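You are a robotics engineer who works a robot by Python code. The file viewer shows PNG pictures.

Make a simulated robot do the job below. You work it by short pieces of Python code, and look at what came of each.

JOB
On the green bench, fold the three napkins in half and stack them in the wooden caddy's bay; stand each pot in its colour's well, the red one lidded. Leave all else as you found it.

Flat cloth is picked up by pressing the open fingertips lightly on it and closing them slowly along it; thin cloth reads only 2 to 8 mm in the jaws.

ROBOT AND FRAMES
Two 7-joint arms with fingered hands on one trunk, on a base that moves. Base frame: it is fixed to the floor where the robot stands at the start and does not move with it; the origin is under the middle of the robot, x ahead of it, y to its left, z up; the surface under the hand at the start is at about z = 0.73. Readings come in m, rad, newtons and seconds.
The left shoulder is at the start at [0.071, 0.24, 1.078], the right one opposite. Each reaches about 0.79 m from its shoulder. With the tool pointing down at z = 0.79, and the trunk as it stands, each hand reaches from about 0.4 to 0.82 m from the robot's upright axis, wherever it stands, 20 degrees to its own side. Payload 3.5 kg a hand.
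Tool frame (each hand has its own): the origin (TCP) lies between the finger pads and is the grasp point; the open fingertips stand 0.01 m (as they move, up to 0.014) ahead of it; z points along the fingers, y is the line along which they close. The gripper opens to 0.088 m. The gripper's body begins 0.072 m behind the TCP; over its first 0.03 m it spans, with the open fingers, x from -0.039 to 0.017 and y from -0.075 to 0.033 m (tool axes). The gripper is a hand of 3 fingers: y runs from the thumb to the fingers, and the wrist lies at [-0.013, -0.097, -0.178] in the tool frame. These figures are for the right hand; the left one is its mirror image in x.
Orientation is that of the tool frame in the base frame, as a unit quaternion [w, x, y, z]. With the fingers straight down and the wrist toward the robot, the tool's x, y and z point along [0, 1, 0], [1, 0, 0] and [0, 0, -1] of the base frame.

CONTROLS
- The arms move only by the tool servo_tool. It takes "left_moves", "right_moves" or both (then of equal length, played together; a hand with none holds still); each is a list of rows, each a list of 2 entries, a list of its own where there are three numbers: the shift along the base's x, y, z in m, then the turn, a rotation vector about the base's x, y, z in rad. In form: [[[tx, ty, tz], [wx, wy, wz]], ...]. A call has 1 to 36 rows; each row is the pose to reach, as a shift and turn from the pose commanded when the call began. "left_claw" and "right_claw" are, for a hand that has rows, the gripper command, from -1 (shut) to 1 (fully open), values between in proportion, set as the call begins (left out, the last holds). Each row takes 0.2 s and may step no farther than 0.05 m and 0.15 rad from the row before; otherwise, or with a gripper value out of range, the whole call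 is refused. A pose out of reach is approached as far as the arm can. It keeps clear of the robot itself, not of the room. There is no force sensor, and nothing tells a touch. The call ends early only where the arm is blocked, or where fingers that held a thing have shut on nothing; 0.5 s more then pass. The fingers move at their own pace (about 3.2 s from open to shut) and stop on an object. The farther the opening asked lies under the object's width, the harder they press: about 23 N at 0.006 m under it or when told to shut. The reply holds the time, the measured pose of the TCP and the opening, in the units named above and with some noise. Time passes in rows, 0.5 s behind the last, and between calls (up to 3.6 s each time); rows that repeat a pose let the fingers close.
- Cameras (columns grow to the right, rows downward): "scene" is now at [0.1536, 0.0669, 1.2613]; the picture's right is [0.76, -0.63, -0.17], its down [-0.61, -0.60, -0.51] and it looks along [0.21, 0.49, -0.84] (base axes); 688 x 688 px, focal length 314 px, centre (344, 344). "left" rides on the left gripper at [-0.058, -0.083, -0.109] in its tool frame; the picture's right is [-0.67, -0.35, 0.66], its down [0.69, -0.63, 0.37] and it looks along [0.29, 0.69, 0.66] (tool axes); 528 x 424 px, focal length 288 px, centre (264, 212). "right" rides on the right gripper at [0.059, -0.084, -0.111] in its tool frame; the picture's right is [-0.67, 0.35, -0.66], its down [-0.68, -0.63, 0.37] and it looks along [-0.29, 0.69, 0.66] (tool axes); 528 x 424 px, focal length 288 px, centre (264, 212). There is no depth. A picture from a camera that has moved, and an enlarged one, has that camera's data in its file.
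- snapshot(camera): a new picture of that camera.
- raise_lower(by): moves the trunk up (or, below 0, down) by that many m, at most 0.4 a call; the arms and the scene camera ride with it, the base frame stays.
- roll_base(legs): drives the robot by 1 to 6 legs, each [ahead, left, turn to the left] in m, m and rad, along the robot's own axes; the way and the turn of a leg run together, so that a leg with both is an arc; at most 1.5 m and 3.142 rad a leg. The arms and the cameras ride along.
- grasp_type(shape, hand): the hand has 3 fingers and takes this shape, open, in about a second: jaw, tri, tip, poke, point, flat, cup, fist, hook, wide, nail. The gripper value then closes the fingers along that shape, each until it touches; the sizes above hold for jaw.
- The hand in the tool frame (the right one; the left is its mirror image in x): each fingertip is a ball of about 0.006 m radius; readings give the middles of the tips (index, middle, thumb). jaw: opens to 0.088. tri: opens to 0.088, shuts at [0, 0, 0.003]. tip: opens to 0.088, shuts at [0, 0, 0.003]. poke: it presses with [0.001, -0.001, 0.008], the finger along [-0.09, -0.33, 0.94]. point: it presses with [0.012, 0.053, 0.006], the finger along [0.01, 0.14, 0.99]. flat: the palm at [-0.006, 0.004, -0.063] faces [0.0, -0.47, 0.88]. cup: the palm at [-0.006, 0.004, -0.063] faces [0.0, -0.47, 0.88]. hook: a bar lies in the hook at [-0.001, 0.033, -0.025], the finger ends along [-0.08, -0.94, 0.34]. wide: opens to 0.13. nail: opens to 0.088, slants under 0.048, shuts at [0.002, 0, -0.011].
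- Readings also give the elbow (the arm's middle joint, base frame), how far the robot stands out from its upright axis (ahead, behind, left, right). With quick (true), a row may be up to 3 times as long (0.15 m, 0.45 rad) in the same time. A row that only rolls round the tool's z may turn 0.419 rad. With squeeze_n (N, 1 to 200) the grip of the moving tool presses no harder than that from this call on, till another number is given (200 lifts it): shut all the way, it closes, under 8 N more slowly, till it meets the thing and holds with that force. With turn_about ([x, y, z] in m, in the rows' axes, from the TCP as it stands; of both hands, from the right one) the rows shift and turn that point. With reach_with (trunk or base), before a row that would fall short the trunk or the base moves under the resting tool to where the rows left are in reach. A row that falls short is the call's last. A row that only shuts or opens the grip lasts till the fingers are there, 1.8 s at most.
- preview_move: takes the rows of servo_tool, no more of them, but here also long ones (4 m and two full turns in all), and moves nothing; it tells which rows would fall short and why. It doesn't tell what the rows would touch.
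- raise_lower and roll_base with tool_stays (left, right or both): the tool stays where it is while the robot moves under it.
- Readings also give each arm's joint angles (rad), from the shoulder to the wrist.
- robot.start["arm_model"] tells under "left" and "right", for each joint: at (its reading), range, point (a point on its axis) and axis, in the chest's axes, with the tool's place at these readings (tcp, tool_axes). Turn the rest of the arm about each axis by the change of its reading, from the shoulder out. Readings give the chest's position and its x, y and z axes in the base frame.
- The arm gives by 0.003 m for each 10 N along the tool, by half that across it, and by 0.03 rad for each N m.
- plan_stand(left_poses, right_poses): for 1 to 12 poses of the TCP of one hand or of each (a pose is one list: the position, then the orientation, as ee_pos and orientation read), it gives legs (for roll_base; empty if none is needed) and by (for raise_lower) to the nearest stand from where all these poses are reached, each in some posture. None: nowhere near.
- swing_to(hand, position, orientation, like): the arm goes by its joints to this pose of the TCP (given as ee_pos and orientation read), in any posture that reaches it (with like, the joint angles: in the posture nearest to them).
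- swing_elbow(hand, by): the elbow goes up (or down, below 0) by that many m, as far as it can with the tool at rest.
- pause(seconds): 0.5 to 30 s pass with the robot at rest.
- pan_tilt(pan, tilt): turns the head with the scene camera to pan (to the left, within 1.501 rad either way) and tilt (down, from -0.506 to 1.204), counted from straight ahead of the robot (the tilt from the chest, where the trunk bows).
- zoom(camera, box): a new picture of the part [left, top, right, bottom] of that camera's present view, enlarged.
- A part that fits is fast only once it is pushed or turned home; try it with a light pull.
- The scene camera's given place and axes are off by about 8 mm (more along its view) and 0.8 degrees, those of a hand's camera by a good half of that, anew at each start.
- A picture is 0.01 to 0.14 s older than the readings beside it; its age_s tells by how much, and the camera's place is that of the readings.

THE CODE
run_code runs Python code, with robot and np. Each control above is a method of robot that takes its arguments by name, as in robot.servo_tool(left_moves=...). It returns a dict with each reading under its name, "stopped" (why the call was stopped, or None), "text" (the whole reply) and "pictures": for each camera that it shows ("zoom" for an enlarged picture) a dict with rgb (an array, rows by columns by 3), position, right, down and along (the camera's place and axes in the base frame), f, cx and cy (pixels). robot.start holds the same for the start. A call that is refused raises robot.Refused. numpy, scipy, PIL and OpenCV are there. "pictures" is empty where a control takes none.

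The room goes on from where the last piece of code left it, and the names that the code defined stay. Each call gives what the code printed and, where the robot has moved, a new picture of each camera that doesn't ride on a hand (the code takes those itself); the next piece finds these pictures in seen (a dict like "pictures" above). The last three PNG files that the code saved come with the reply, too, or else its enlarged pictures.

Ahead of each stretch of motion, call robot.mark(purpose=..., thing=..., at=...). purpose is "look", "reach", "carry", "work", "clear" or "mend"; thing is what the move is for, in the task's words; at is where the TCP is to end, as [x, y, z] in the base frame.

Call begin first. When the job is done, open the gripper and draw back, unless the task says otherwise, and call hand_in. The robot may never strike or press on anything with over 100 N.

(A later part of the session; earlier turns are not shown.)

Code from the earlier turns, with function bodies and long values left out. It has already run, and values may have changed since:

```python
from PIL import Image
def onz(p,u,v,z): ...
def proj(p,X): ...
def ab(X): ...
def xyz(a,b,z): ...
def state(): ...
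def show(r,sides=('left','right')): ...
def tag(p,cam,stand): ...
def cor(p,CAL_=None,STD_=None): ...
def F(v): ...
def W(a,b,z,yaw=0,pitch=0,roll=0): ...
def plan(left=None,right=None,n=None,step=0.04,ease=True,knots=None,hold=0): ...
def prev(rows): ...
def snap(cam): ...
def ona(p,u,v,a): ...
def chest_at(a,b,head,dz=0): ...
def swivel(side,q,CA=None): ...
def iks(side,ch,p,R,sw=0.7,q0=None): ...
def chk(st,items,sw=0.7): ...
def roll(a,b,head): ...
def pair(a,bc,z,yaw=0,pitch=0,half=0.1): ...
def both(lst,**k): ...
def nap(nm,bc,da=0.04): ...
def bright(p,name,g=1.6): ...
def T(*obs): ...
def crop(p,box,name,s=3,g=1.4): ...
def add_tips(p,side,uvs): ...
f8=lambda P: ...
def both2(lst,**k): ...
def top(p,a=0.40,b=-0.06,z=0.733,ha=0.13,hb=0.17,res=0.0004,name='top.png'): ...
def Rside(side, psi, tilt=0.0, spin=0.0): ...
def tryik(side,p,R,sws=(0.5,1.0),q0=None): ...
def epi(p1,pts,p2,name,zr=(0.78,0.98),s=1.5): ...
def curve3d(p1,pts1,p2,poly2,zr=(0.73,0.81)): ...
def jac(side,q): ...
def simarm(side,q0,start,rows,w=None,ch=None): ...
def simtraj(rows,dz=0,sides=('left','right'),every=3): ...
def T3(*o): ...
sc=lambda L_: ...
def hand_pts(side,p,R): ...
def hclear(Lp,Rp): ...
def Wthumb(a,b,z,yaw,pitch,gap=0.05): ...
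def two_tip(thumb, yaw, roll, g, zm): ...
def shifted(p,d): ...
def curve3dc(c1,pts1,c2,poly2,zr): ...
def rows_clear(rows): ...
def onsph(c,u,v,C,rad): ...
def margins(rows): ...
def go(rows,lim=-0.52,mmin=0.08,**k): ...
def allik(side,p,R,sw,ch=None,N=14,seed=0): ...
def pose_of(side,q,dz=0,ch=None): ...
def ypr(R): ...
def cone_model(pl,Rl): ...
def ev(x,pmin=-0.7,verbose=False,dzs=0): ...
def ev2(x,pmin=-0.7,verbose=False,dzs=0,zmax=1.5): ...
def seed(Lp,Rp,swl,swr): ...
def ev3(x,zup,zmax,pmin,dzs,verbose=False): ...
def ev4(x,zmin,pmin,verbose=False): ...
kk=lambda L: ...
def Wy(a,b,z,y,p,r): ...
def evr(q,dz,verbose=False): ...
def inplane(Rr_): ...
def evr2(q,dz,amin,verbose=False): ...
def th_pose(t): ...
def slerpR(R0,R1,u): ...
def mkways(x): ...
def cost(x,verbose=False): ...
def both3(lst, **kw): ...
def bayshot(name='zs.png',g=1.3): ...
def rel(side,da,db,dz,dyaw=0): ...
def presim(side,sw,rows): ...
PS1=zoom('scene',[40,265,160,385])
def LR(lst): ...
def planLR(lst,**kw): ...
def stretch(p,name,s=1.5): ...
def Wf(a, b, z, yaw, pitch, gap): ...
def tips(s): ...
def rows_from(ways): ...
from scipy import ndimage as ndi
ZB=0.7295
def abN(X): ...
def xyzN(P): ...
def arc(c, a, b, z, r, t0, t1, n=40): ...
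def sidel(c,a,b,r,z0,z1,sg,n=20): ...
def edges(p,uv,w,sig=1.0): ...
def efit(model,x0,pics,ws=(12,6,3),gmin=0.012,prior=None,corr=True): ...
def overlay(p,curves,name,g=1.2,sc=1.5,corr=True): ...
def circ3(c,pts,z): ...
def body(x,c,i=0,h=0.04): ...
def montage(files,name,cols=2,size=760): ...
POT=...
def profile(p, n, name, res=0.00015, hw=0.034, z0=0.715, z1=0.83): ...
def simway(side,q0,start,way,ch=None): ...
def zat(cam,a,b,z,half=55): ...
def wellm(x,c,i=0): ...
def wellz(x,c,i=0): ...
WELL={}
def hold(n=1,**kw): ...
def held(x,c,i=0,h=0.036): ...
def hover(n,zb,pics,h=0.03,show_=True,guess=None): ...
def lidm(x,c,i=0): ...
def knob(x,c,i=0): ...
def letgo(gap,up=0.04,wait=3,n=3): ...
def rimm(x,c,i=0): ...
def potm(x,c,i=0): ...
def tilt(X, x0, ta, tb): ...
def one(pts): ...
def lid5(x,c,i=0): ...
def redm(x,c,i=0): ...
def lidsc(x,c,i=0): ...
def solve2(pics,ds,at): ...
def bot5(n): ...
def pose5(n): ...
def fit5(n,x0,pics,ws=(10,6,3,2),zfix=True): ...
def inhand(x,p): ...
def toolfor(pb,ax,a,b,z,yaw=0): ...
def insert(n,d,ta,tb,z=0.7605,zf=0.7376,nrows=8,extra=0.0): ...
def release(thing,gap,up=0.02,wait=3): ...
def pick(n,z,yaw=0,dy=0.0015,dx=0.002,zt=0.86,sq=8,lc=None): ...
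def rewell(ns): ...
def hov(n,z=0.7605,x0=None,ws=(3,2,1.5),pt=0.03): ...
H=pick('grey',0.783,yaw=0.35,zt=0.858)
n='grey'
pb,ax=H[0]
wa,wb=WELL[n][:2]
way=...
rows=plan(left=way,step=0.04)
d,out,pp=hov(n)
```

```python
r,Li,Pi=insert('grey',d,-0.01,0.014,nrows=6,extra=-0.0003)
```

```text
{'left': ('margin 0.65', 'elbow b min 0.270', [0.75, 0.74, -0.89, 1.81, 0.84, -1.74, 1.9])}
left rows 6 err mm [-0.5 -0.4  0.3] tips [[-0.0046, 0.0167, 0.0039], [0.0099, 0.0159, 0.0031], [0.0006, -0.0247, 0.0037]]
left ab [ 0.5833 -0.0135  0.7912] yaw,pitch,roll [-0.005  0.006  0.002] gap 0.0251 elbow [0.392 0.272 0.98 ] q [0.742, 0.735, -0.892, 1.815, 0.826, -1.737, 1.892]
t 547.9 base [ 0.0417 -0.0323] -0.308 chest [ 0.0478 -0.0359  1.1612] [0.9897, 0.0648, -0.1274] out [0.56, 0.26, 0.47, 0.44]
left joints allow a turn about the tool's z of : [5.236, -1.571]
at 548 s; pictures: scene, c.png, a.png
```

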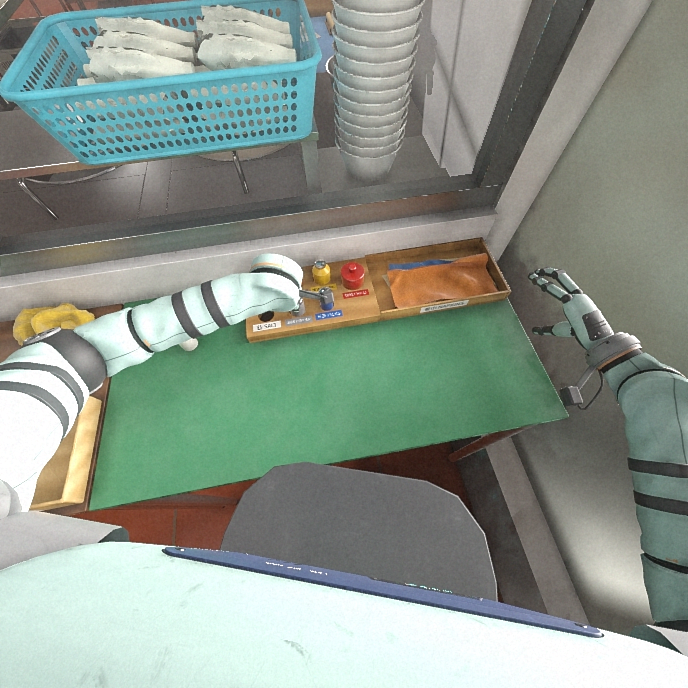

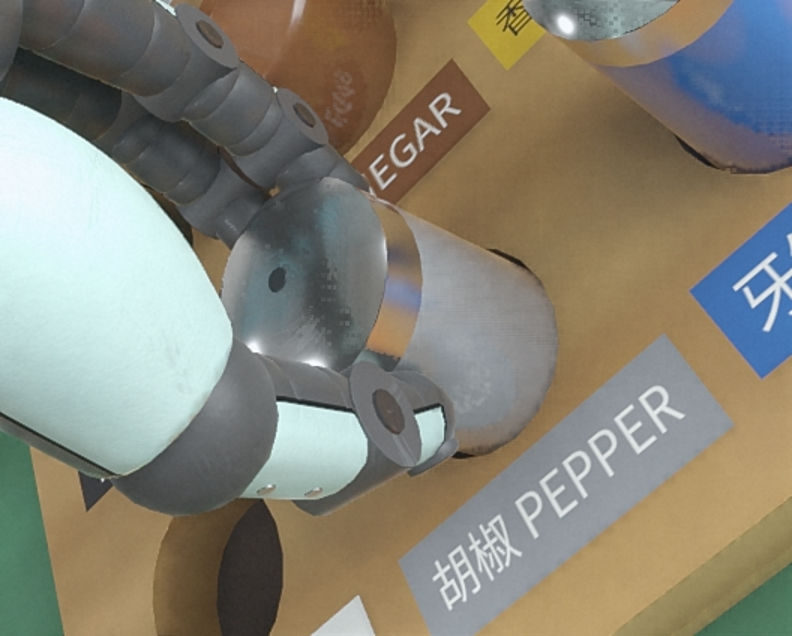

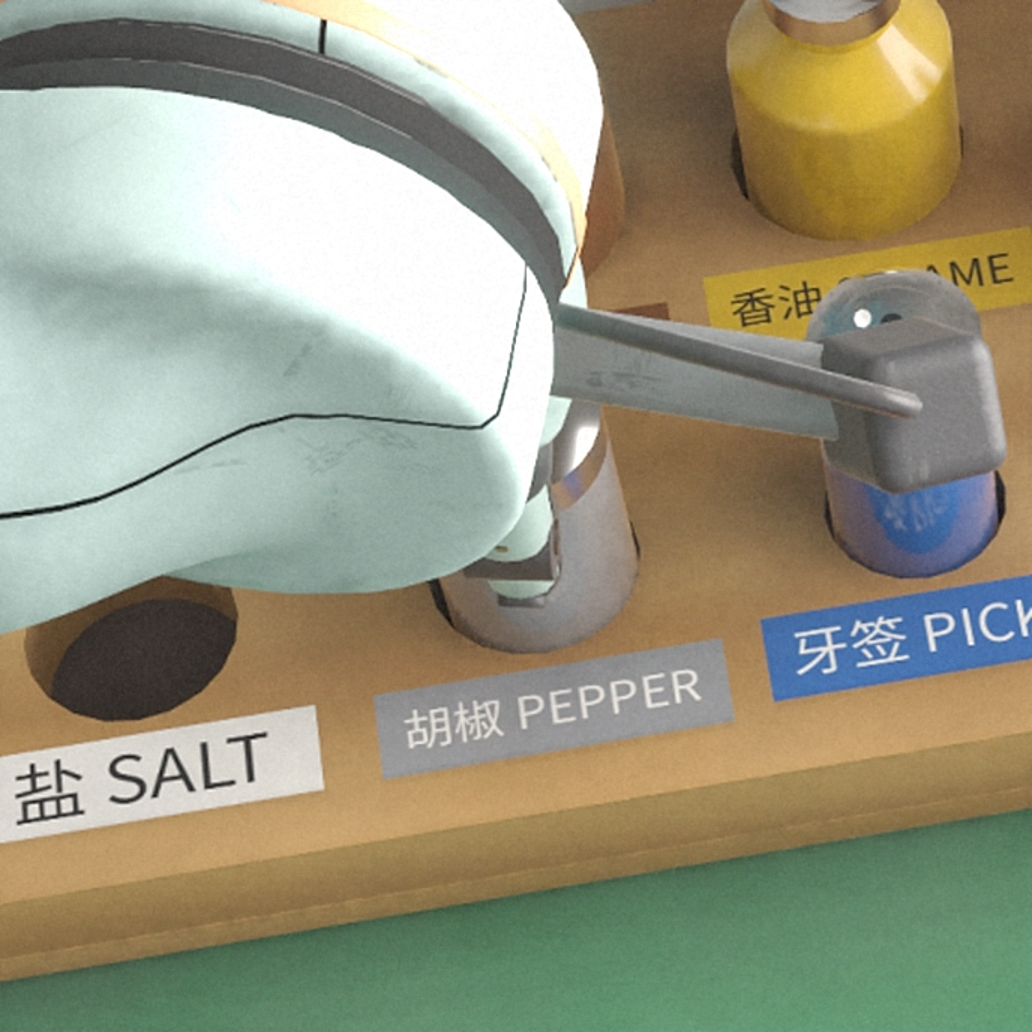

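```python
release('grey pot',0.054,0.028)
H=pick('white',0.783,yaw=0.15,zt=0.848)
```

```text
{'left': ('margin 0.64', 'elbow b min 0.270', [0.77, 0.75, -0.85, 1.87, 0.92, -1.83, 1.92])}
left joints allow a turn about the tool's z of : [5.236, -0.873]
{'left': ('margin 0.34', 'elbow b min 0.287', [0.2, 1.35, -0.63, 2.06, 0.73, -1.23, 1.82])}
left joints allow a turn about the tool's z of : [0.698, -1.047]
before [0.5468 0.2341 0.7295 0.0156 0.0131] 0.13
left rows 1 err mm [-0.   0.1 -0.3] tips [[-0.0049, 0.0164, 0.003], [0.01, 0.0169, 0.0027], [-0.0004, -0.0221, 0.0021]]
left ab [0.5494 0.2325 0.7827] yaw,pitch,roll [ 0.147 -0.003 -0.002] gap 0.0255 elbow [0.29  0.441 1.076] q [0.19, 1.349, -0.613, 2.054, 0.733, -1.222, 1.808]
t 554.9 base [ 0.0417 -0.0323] -0.308 chest [ 0.0474 -0.0348  1.1613] [0.9898, 0.0647, -0.1266] out [0.54, 0.26, 0.6, 0.44]
left joints allow a turn about the tool's z of : [0.698, -1.047]
held [0.5459 0.2337 0.7295 0.0171 0.0194] 0.23
scene [ 0.5465  0.2341  0.7295  0.0232 -0.0043] 0.05
est [0.5467 0.2338 0.7296 0.0015 0.0063]
at 555 s; pictures: scene, b.png, c.png, a.png
```

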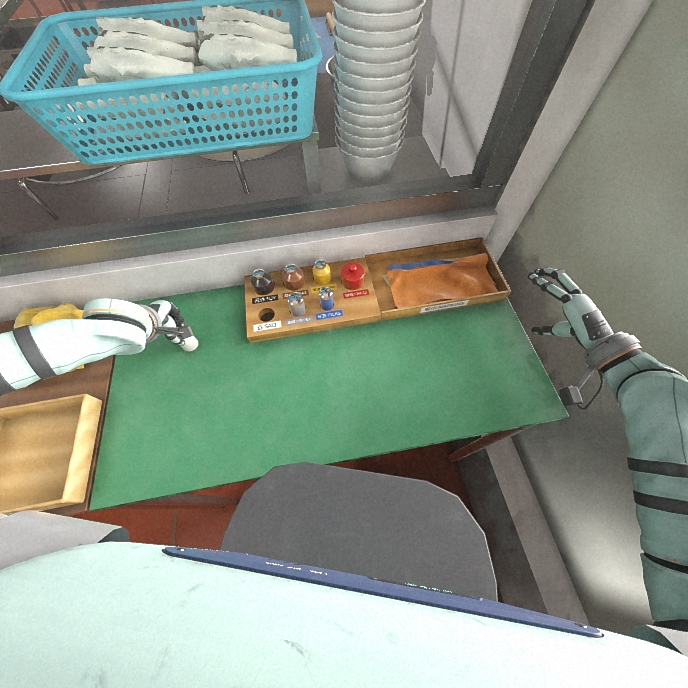

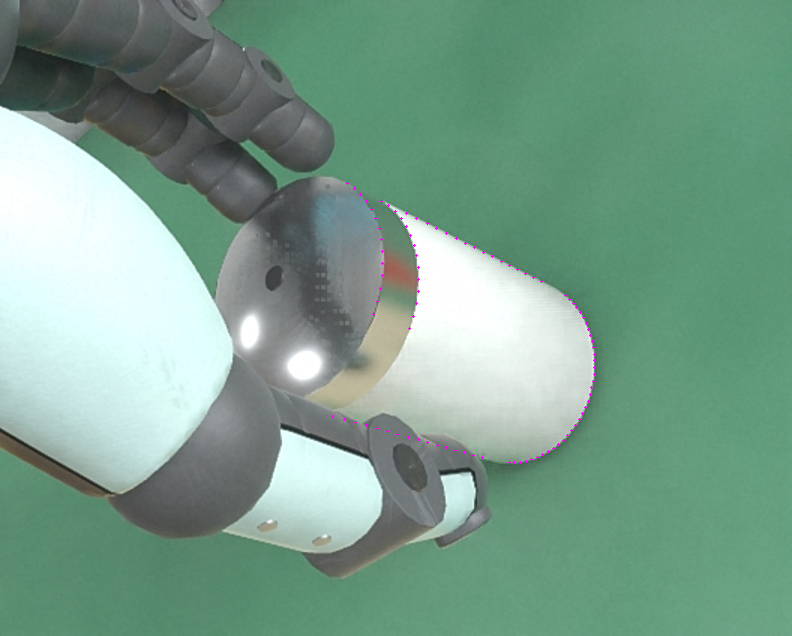

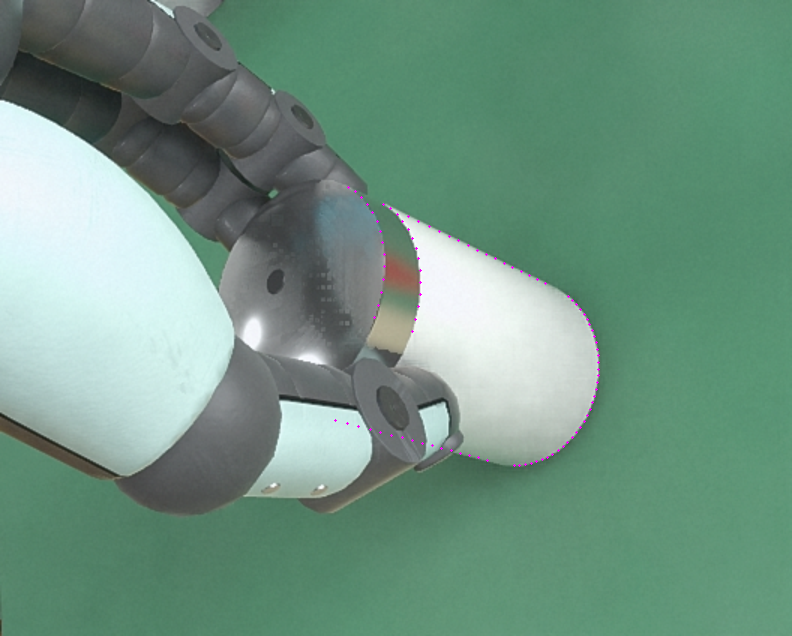

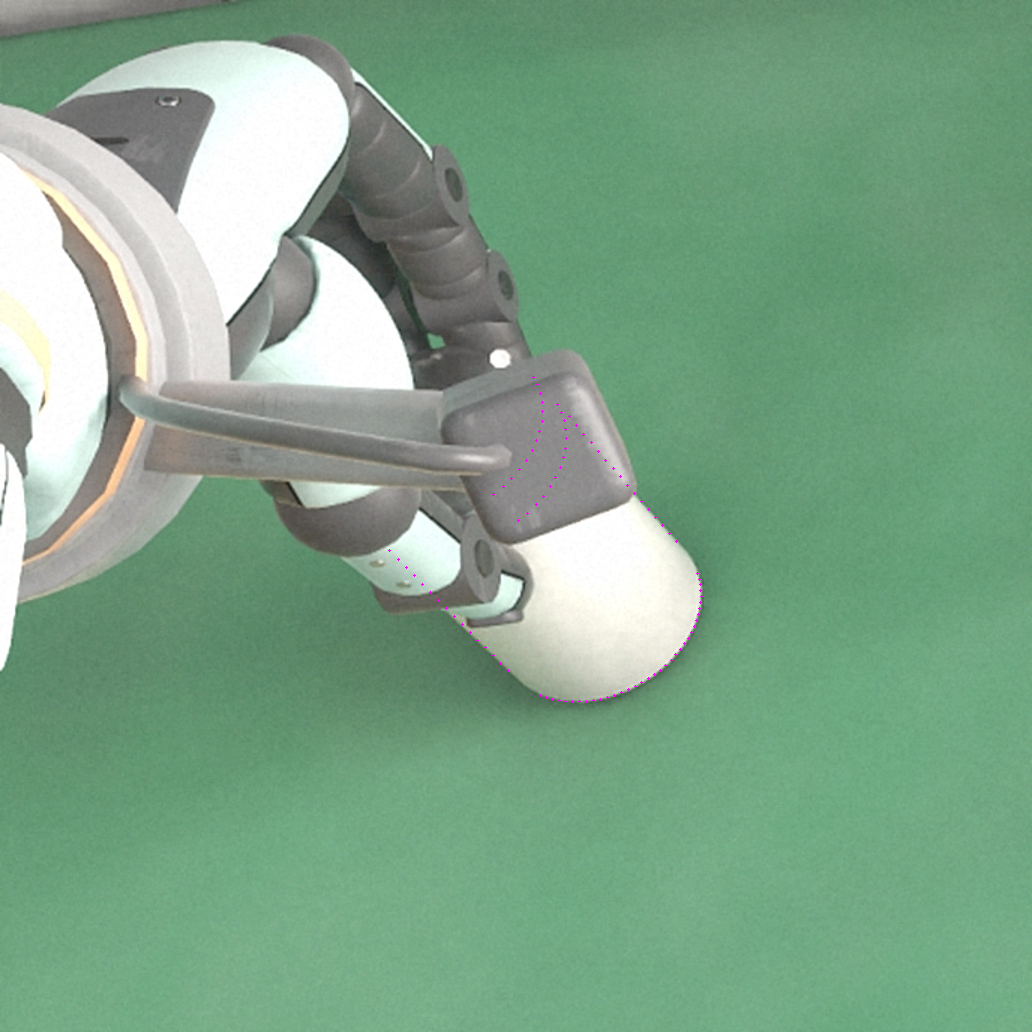

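```python
n='white';pb,ax=H[0];wa,wb=WELL[n][:2]
robot.mark(purpose='carry',thing='white pot',at=F(toolfor(pb,ax,wa,wb,0.7376)[0]))
way=[rel('left',0.001,-0.003,0.024),toolfor(pb,ax,0.558,0.185,0.783,0.1),toolfor(pb,ax,0.571,0.115,0.788,0.04),toolfor(pb,ax,wa-0.001,wb+0.011,0.777),toolfor(pb,ax,wa,wb+0.001,0.7605)]
rows=plan(left=way,step=0.034);r=go(rows)
d,out,pp=hov(n)
```

```text
{'left': ('margin 0.37', 'elbow b min 0.335', [0.63, 0.94, -0.78, 1.97, 0.9, -1.68, 1.82])}
left rows 9 err mm [-0.3 -0.2  0.5] tips [[-0.0048, 0.0162, 0.0037], [0.0091, 0.016, 0.0028], [-0.0005, -0.0239, 0.0024]]
left ab [0.5813 0.057  0.8141] yaw,pitch,roll [ 0.    -0.002  0.006] gap 0.0264 elbow [0.374 0.335 1.004] q [0.634, 0.942, -0.782, 1.976, 0.901, -1.689, 1.826]
t 557.3 base [ 0.0417 -0.0323] -0.308 chest [ 0.0478 -0.0356  1.1609] [0.9897, 0.0647, -0.1275] out [0.54, 0.26, 0.53, 0.44]
left joints allow a turn about the tool's z of : [5.236, -0.873]
left pot [0.5776 0.0595 0.7605 0.031  0.0143] 0.16 well [0.5785 0.0586] 0.12 well-pot mm [ 0.86 -0.9 ]
scene pot [0.579  0.059  0.7605 0.0168 0.0046] 0.01 well [0.5792 0.0583] 0.01 well-pot mm [ 0.23 -0.76]
joint [ 0.64 -0.79  0.16]
at 557 s; pictures: scene, c.png, a.png
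```

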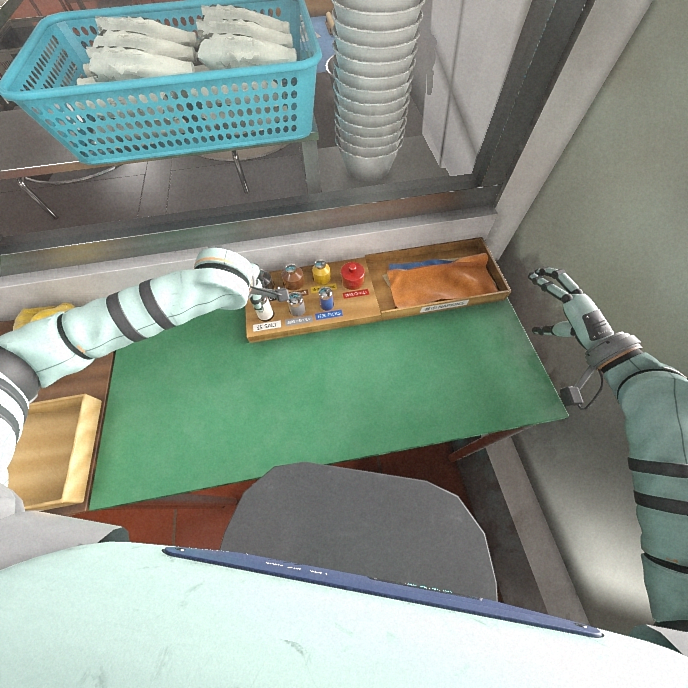

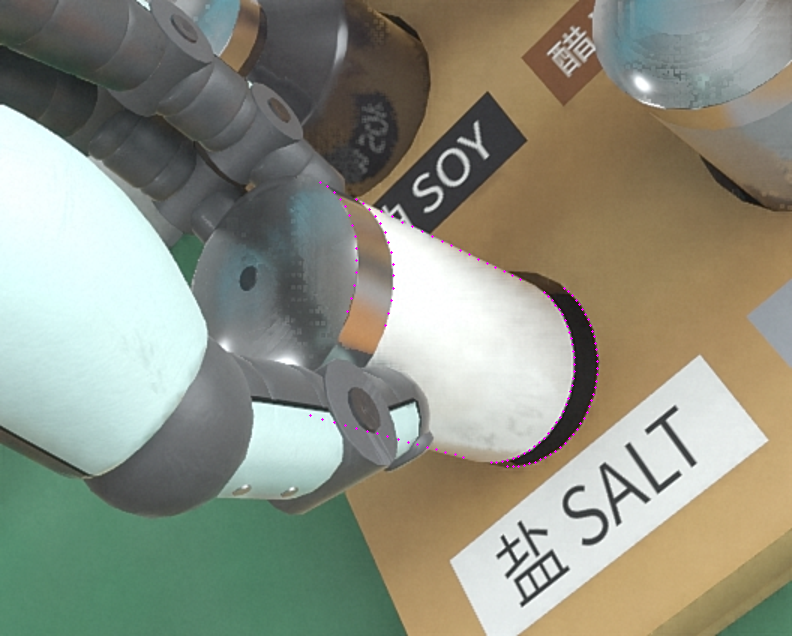

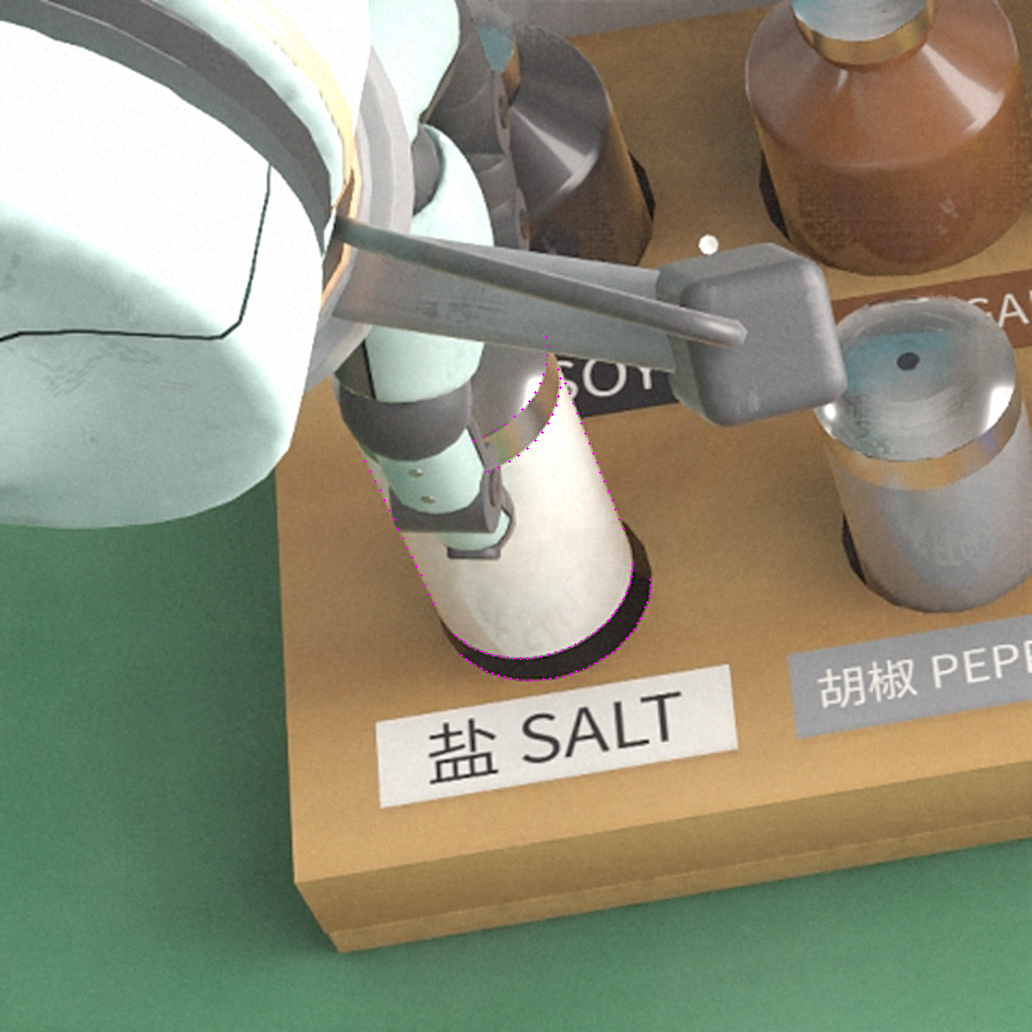

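```python
r,Li,Pi=insert('white',d,0.015,0.003,nrows=6,extra=-0.0003)
```

```text
{'left': ('margin 0.53', 'elbow b min 0.331', [0.61, 0.91, -0.81, 1.93, 0.81, -1.63, 1.82])}
left rows 6 err mm [-0.5 -0.1  0.6] tips [[-0.005, 0.0171, 0.0026], [0.0091, 0.016, 0.0028], [-0.0011, -0.0237, 0.0025]]
left ab [0.581  0.0562 0.7915] yaw,pitch,roll [0.    0.011 0.002] gap 0.0264 elbow [0.368 0.332 0.994] q [0.606, 0.915, -0.81, 1.934, 0.81, -1.625, 1.815]
t 558.8 base [ 0.0417 -0.0323] -0.308 chest [ 0.0479 -0.0356  1.1608] [0.9897, 0.0648, -0.1276] out [0.54, 0.26, 0.52, 0.44]
left joints allow a turn about the tool's z of : [1.047, -1.047]
at 559 s; pictures: scene, c.png, a.png
```

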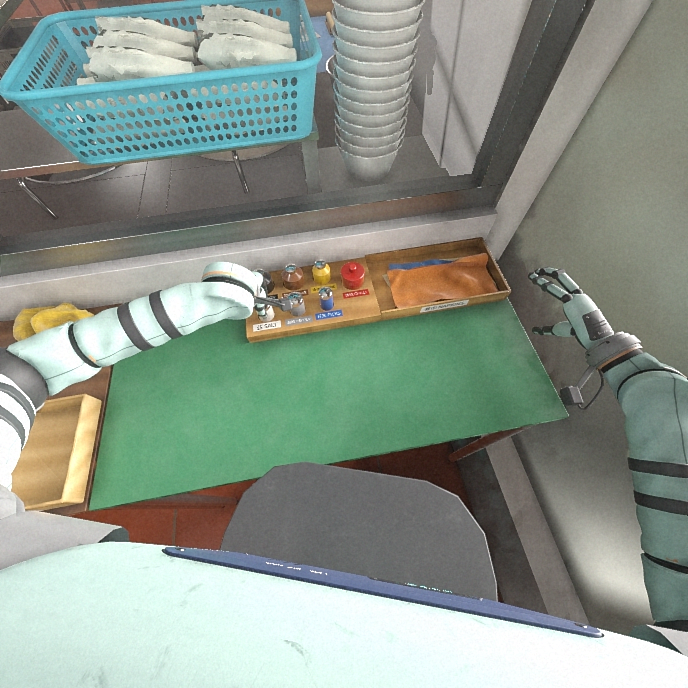

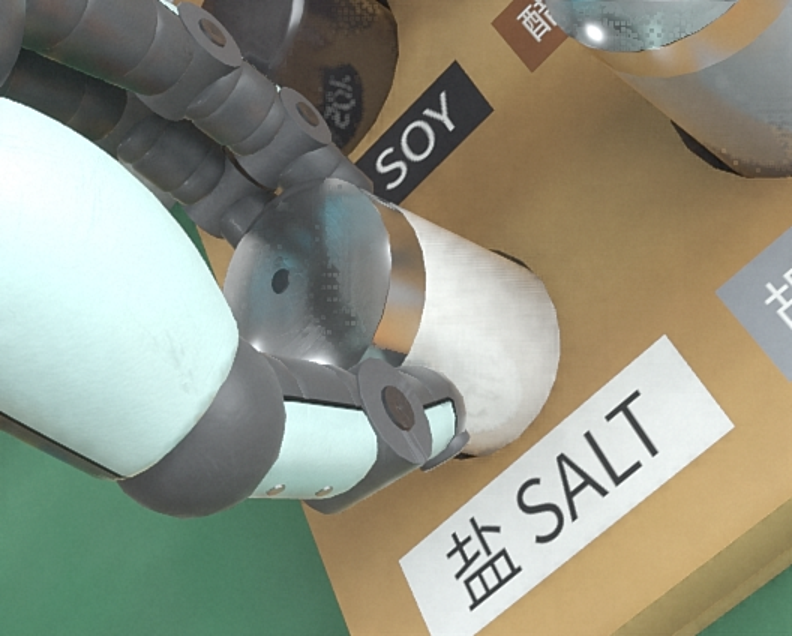

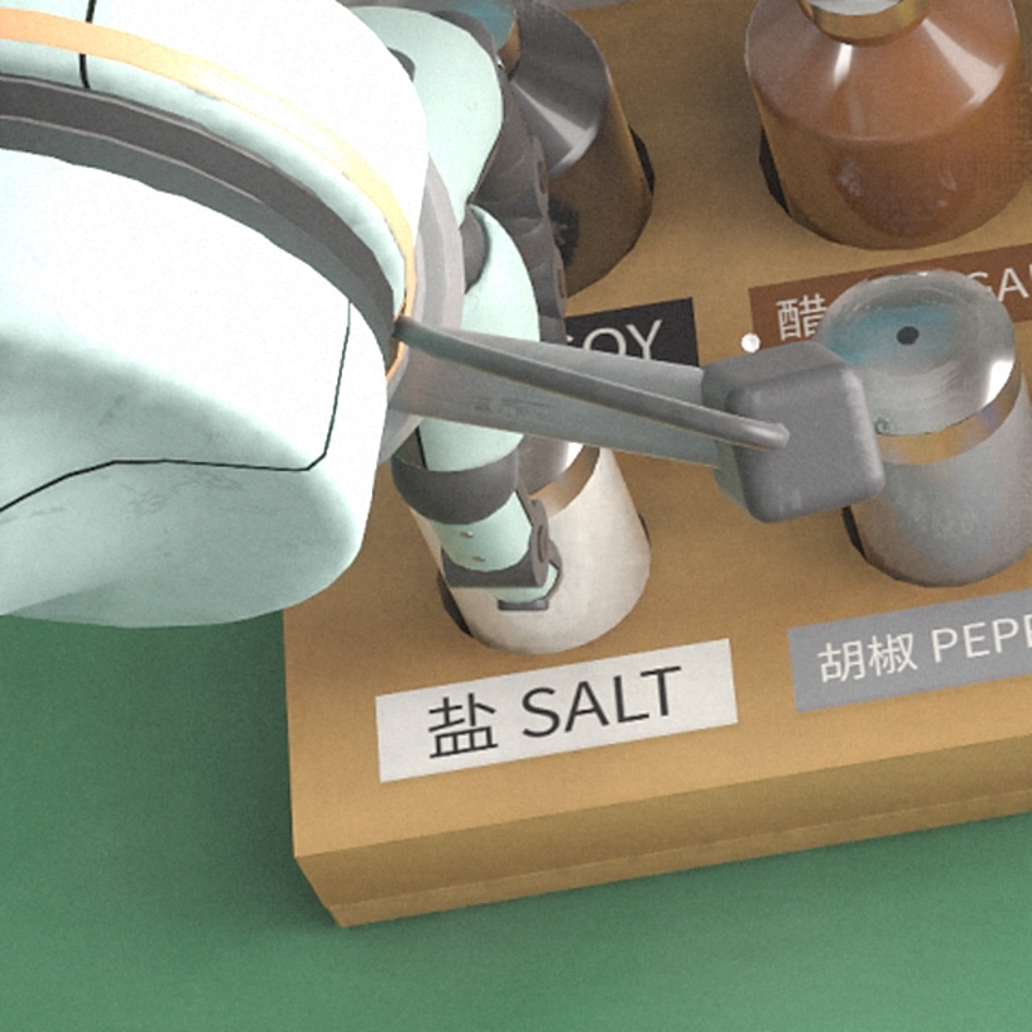

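```python
release('white pot',0.054,0.028)
robot.mark(purpose='clear',thing='white pot',at=F(xyz(0.54,0.24,0.88)))
rows=plan(left=[W(0.579,0.085,0.852,0.02,0),W(0.54,0.24,0.88,0.1,0)],step=0.04)
r=go(rows,lc=1.0,squeeze_n=200)
F1=zat('scene',0.62,-0.04,0.77,75);F2=zat('scene',0.62,-0.345,0.76,75);bright(F1,'a.png',1.2);bright(F2,'b.png',1.3)
top(F2,a=0.62,b=-0.34,z=0.752,ha=0.11,hb=0.17,res=0.0003,name='c.png')
```

```text
{'left': ('margin 0.52', 'elbow b min 0.331', [0.63, 0.94, -0.77, 1.99, 0.9, -1.71, 1.84])}
left joints allow a turn about the tool's z of : [5.236, -0.873]
{'left': ('margin 0.26', 'elbow b min 0.346', [0.12, 1.68, -0.43, 2.25, 0.98, -1.17, 1.81])}
left rows 7 err mm [ 0.1 -0.3  0.9] tips [[-0.005, 0.0494, 0.0019], [0.0082, 0.0489, 0.0043], [-0.0001, -0.0502, 0.0006]]
left ab [0.5401 0.2397 0.8809] yaw,pitch,roll [ 0.097 -0.001  0.002] gap 0.0832 elbow [0.287 0.455 1.178] q [0.133, 1.681, -0.435, 2.253, 0.986, -1.175, 1.812]
t 563.2 base [ 0.0417 -0.0323] -0.308 chest [ 0.0473 -0.0352  1.1615] [0.9898, 0.0647, -0.1266] out [0.54, 0.26, 0.61, 0.44]
left joints allow a turn about the tool's z of : [0.524, -0.873]
at 563 s; pictures: scene, a.png, b.png, c.png
```

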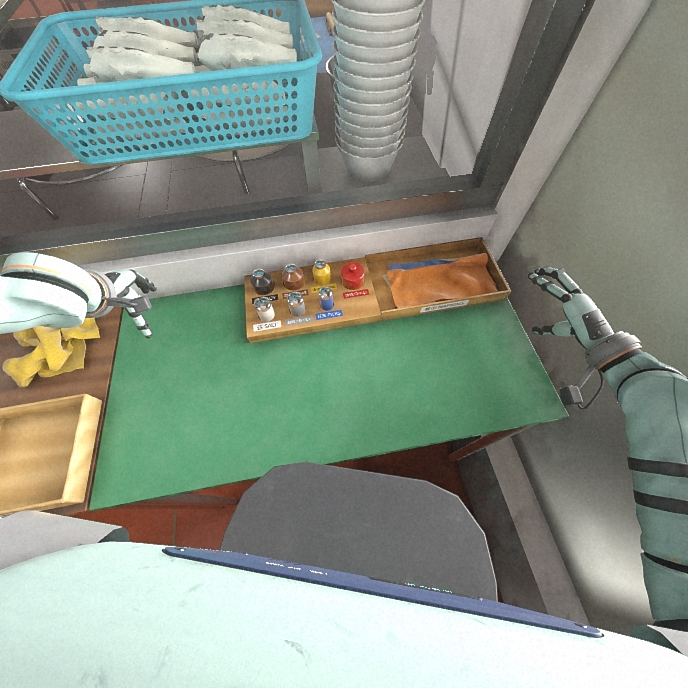

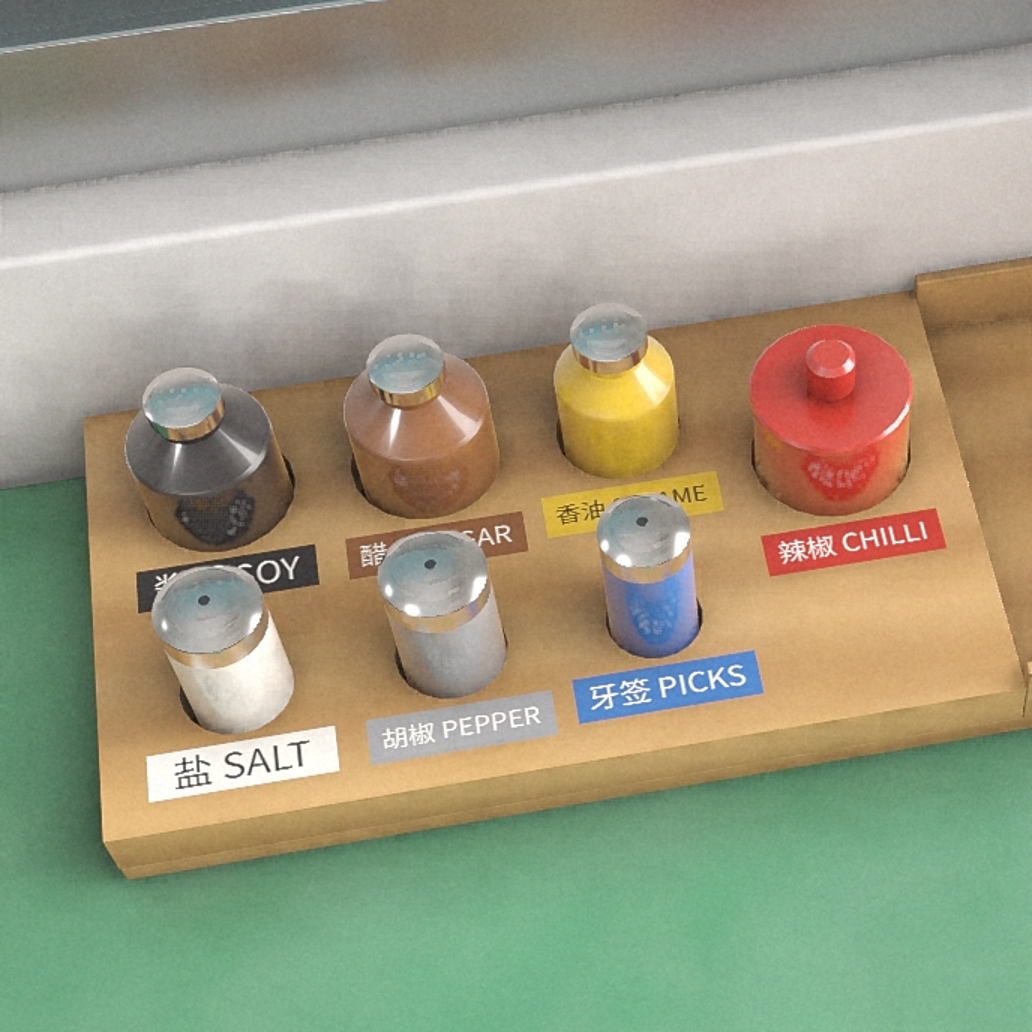

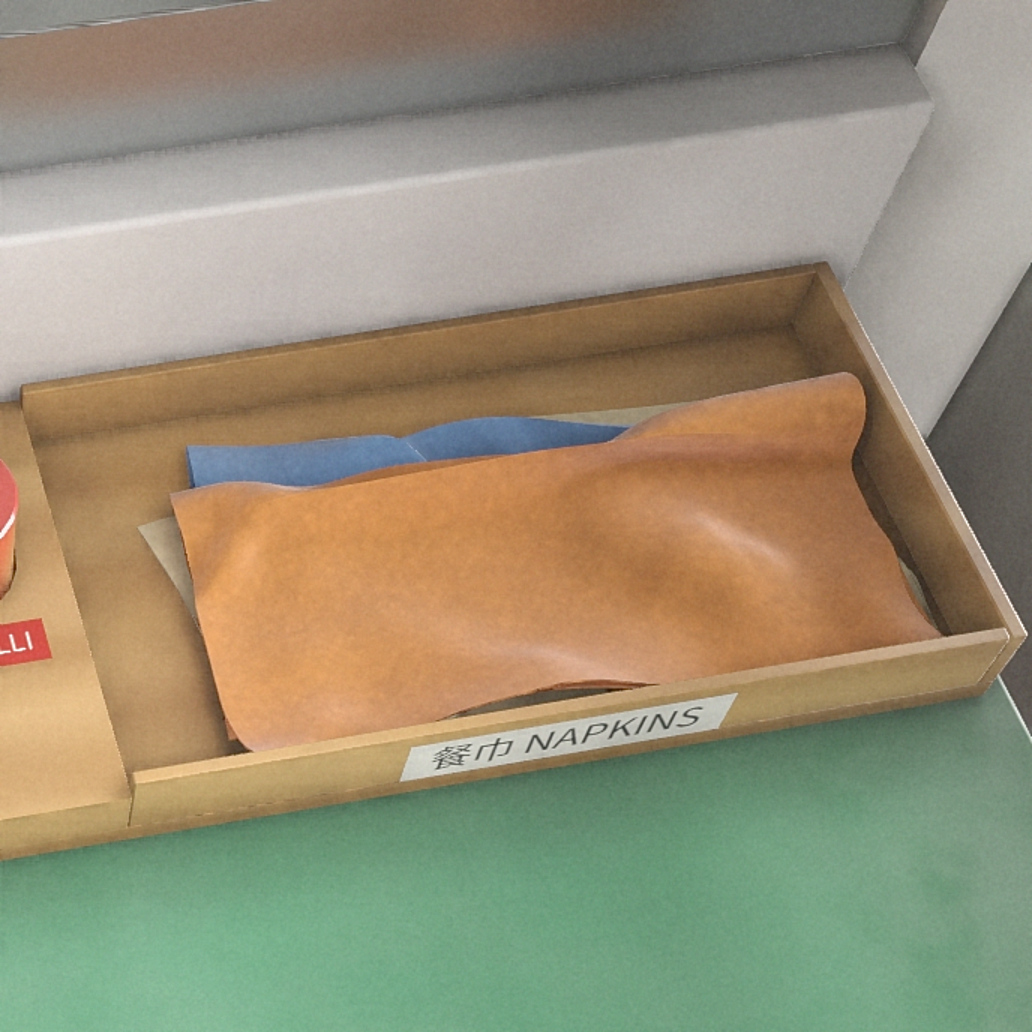

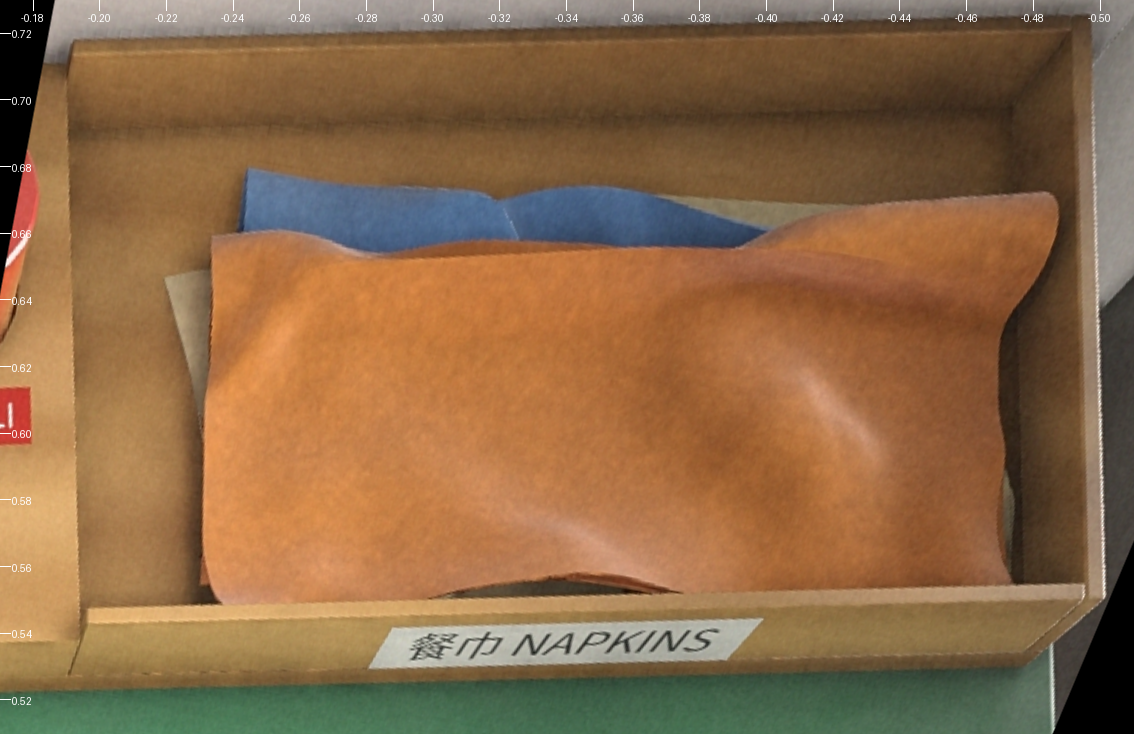

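```python
for n in ['black','brown','yellow','white','grey','blue']:
    wa,wb,_=WELL[n];p=zat('scene',wa,wb,0.78,30);r_=POT[n][2]
    def m(x,c,i=0):
        a,b,z,tb=x
        if n in('brown','black','yellow'): L_=[sidel(c,a,b,r_,z+0.022,z+0.042,1,12),sidel(c,a,b,r_,z+0.022,z+0.042,-1,12),arc(c,a,b,z+0.0665,0.0123,-70,70,16),arc(c,a,b,z+0.060,0.0123,-70,70,16)]
        else:
            H_=0.064 if n=='blue' else 0.060
            L_=[sidel(c,a,b,r_,z+0.022,z+0.05,1,12),sidel(c,a,b,r_,z+0.022,z+0.05,-1,12),arc(c,a,b,z+H_,r_,-70,70,16),arc(c,a,b,z+H_-0.0083,r_,-70,70,16)]
        return [tilt(X,(a,b,z),0,tb) for X in L_]
    x_,e=efit(m,[wa,wb,0.7376,0],[p],ws=(10,6,3),prior=[1e-5,.01,.01,.1]);print(n,'foot z %.4f'%x_[2],'side lean %.3f'%x_[3],round(e,2))
Rz_=zat('right',0.63,-0.40,0.765,110);bright(Rz_,'a.png',1.3)
S0=robot.start['pictures']['scene'];Image.fromarray(S0['rgb']).save('b.png')
```

```text
black foot z 0.7380 side lean 0.007 0.5
brown foot z 0.7378 side lean 0.003 0.45
yellow foot z 0.7380 side lean 0.001 0.31
white foot z 0.7397 side lean -0.001 0.19
grey foot z 0.7395 side lean -0.003 0.23
blue foot z 0.7398 side lean -0.001 0.26
at 563 s; pictures: a.png, b.png
```

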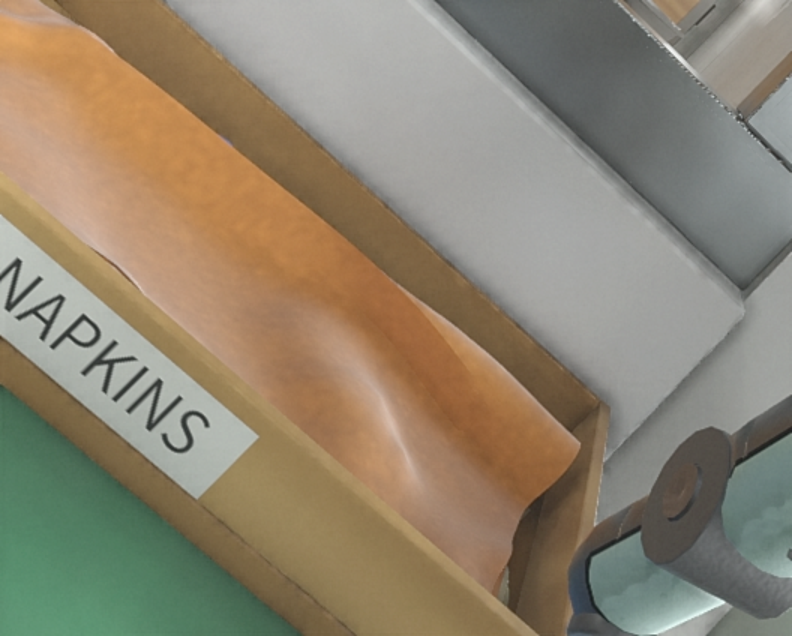

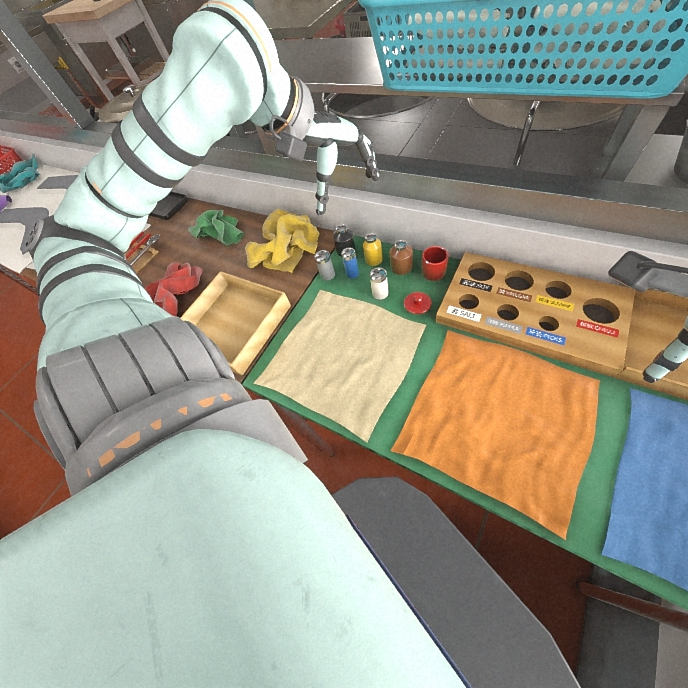

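```python
print('fold corner');T3((Rz_,580,445),(F2,862,385))
Lf=snap('left');print([np.round(proj(cor(Lf),xyz(*WELL[n][:2],0.803))) for n in ['white','grey','blue']]);bright(Lf,'c.png',1.2)
def dot(p,a,b,z):
    u,v=proj(cor(p),xyz(a,b,z));g_=ndi.gaussian_filter(p['rgb'].astype(float).mean(2),2);w=28
    x0,y0=int(u-w),int(v-w);sub=g_[y0:y0+2*w,x0:x0+2*w];j,i=np.unravel_index(sub.argmin(),sub.shape);m_=sub<sub.min()+0.35*(np.median(sub)-sub.min())
    lab,_=ndi.label(m_);cy,cx=ndi.center_of_mass(lab==lab[j,i]);return x0+cx+0.5,y0+cy+0.5
for n,H_ in (('white',0.0647),('grey',0.0647),('blue',0.0685)):
    wa,wb,_=WELL[n];p=zat('scene',wa,wb,0.78,30);u,v=dot(p,wa,wb,0.7376+H_);print(n,'top hole if seated',np.round(ab(onz(cor(p),u,v,0.7376+H_))[:2]-[wa,wb],4))
    q=PS1;u,v=dot(q,*POT[n][:2],ZB+H_);print('   on the bench it read',np.round(ab(onz(cor(q),u,v,ZB+H_))[:2]-POT[n][:2],4))
```

```text
fold corner
[ 0.6537 -0.4773  0.7662] 0.3
[array([546.,  70.]), array([685., -38.]), array([ 868., -181.])]
white top hole if seated [ 0.0009 -0.0011]
   on the bench it read [0.0001 0.0003]
grey top hole if seated [ 0.0009 -0.0005]
   on the bench it read [-0.0001  0.0001]
blue top hole if seated [0.0013 0.0003]
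   on the bench it read [0.0107 0.0064]
at 563 s; pictures: c.png
```

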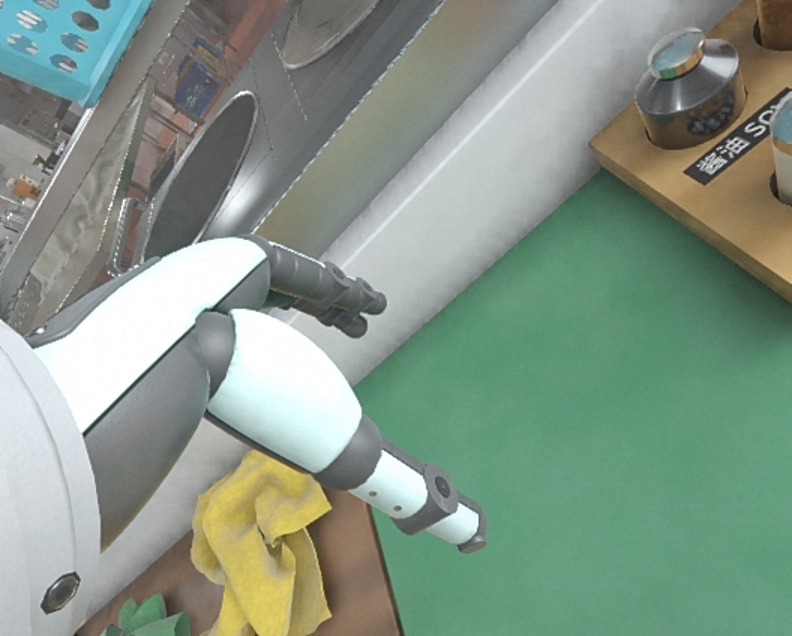

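```python
Sn=snap('scene');S0t=tag(dict(S0),'scene',0)
top(S0t,a=0.48,b=0.47,z=0.75,ha=0.25,hb=0.2,res=0.0007,name='/tmp/o/1.png');top(Sn,a=0.48,b=0.47,z=0.75,ha=0.25,hb=0.2,res=0.0007,name='/tmp/o/2.png')
montage(['/tmp/o/1.png','/tmp/o/2.png'],'a.png',2,572);show(state())
```

```text
left ab [0.5401 0.2397 0.8809] yaw,pitch,roll [ 0.097 -0.001  0.002] gap 0.0832 elbow [0.287 0.455 1.178] q [0.133, 1.681, -0.435, 2.253, 0.986, -1.175, 1.812]
right ab [ 0.4305 -0.4299  0.89  ] yaw,pitch,roll [0.194 0.847 0.003] gap 0.0829 elbow [-0.035 -0.406  0.889] q [0.005, 0.468, 0.094, 1.95, 1.566, -0.614, -0.719]
t 563.2 base [ 0.0417 -0.0323] -0.308 chest [ 0.0473 -0.0352  1.1615] [0.9898, 0.0647, -0.1266] out [0.54, 0.26, 0.61, 0.44]
at 563 s; pictures: 1.png, 2.png, a.png
```

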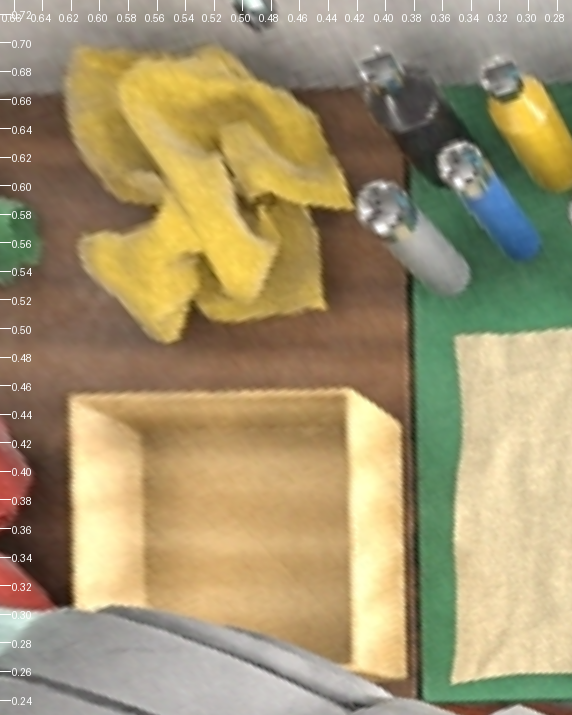

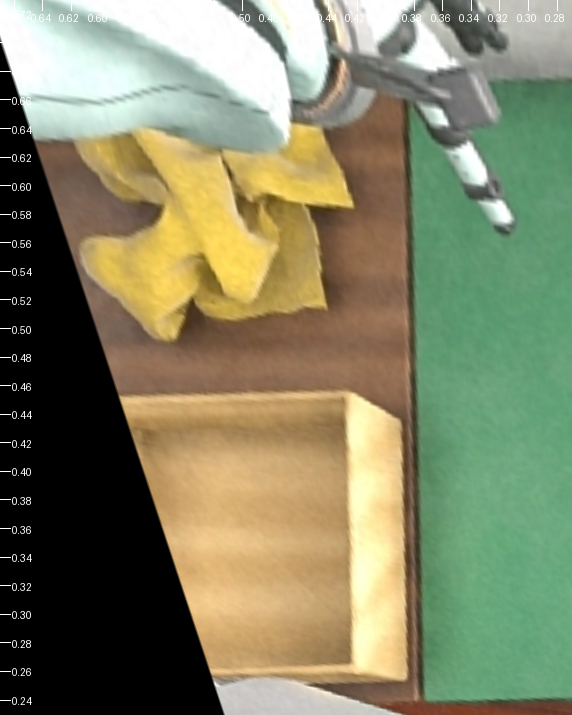

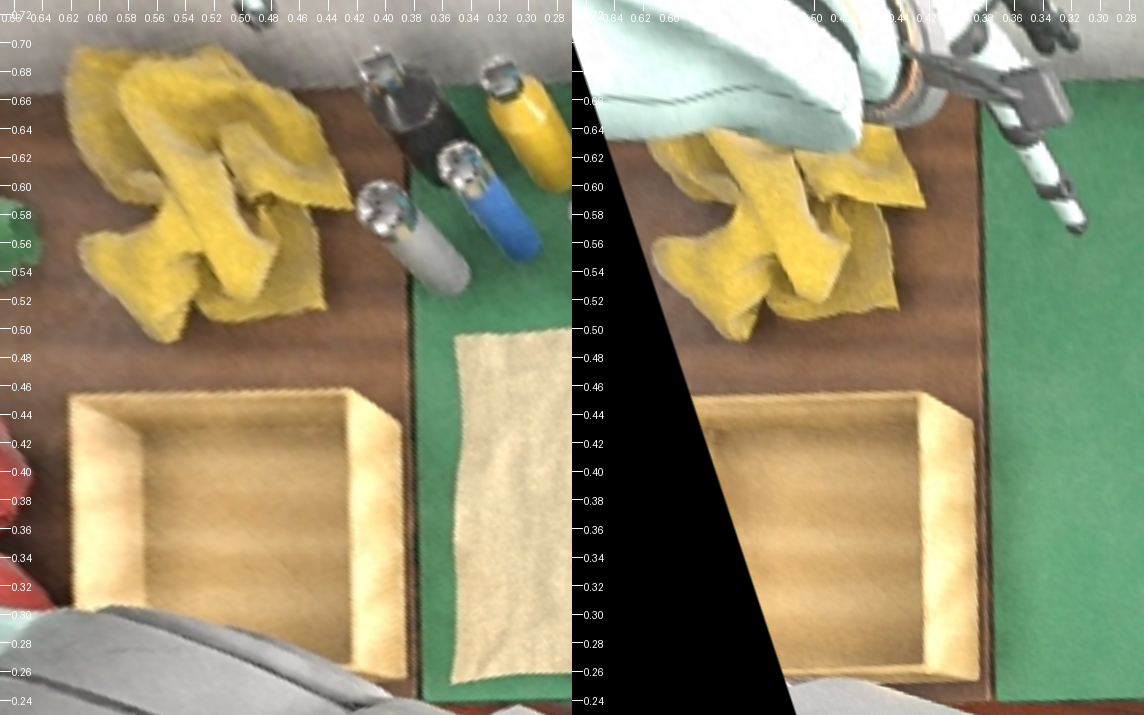

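Request:
hand_in()

```text
Handed in.
```

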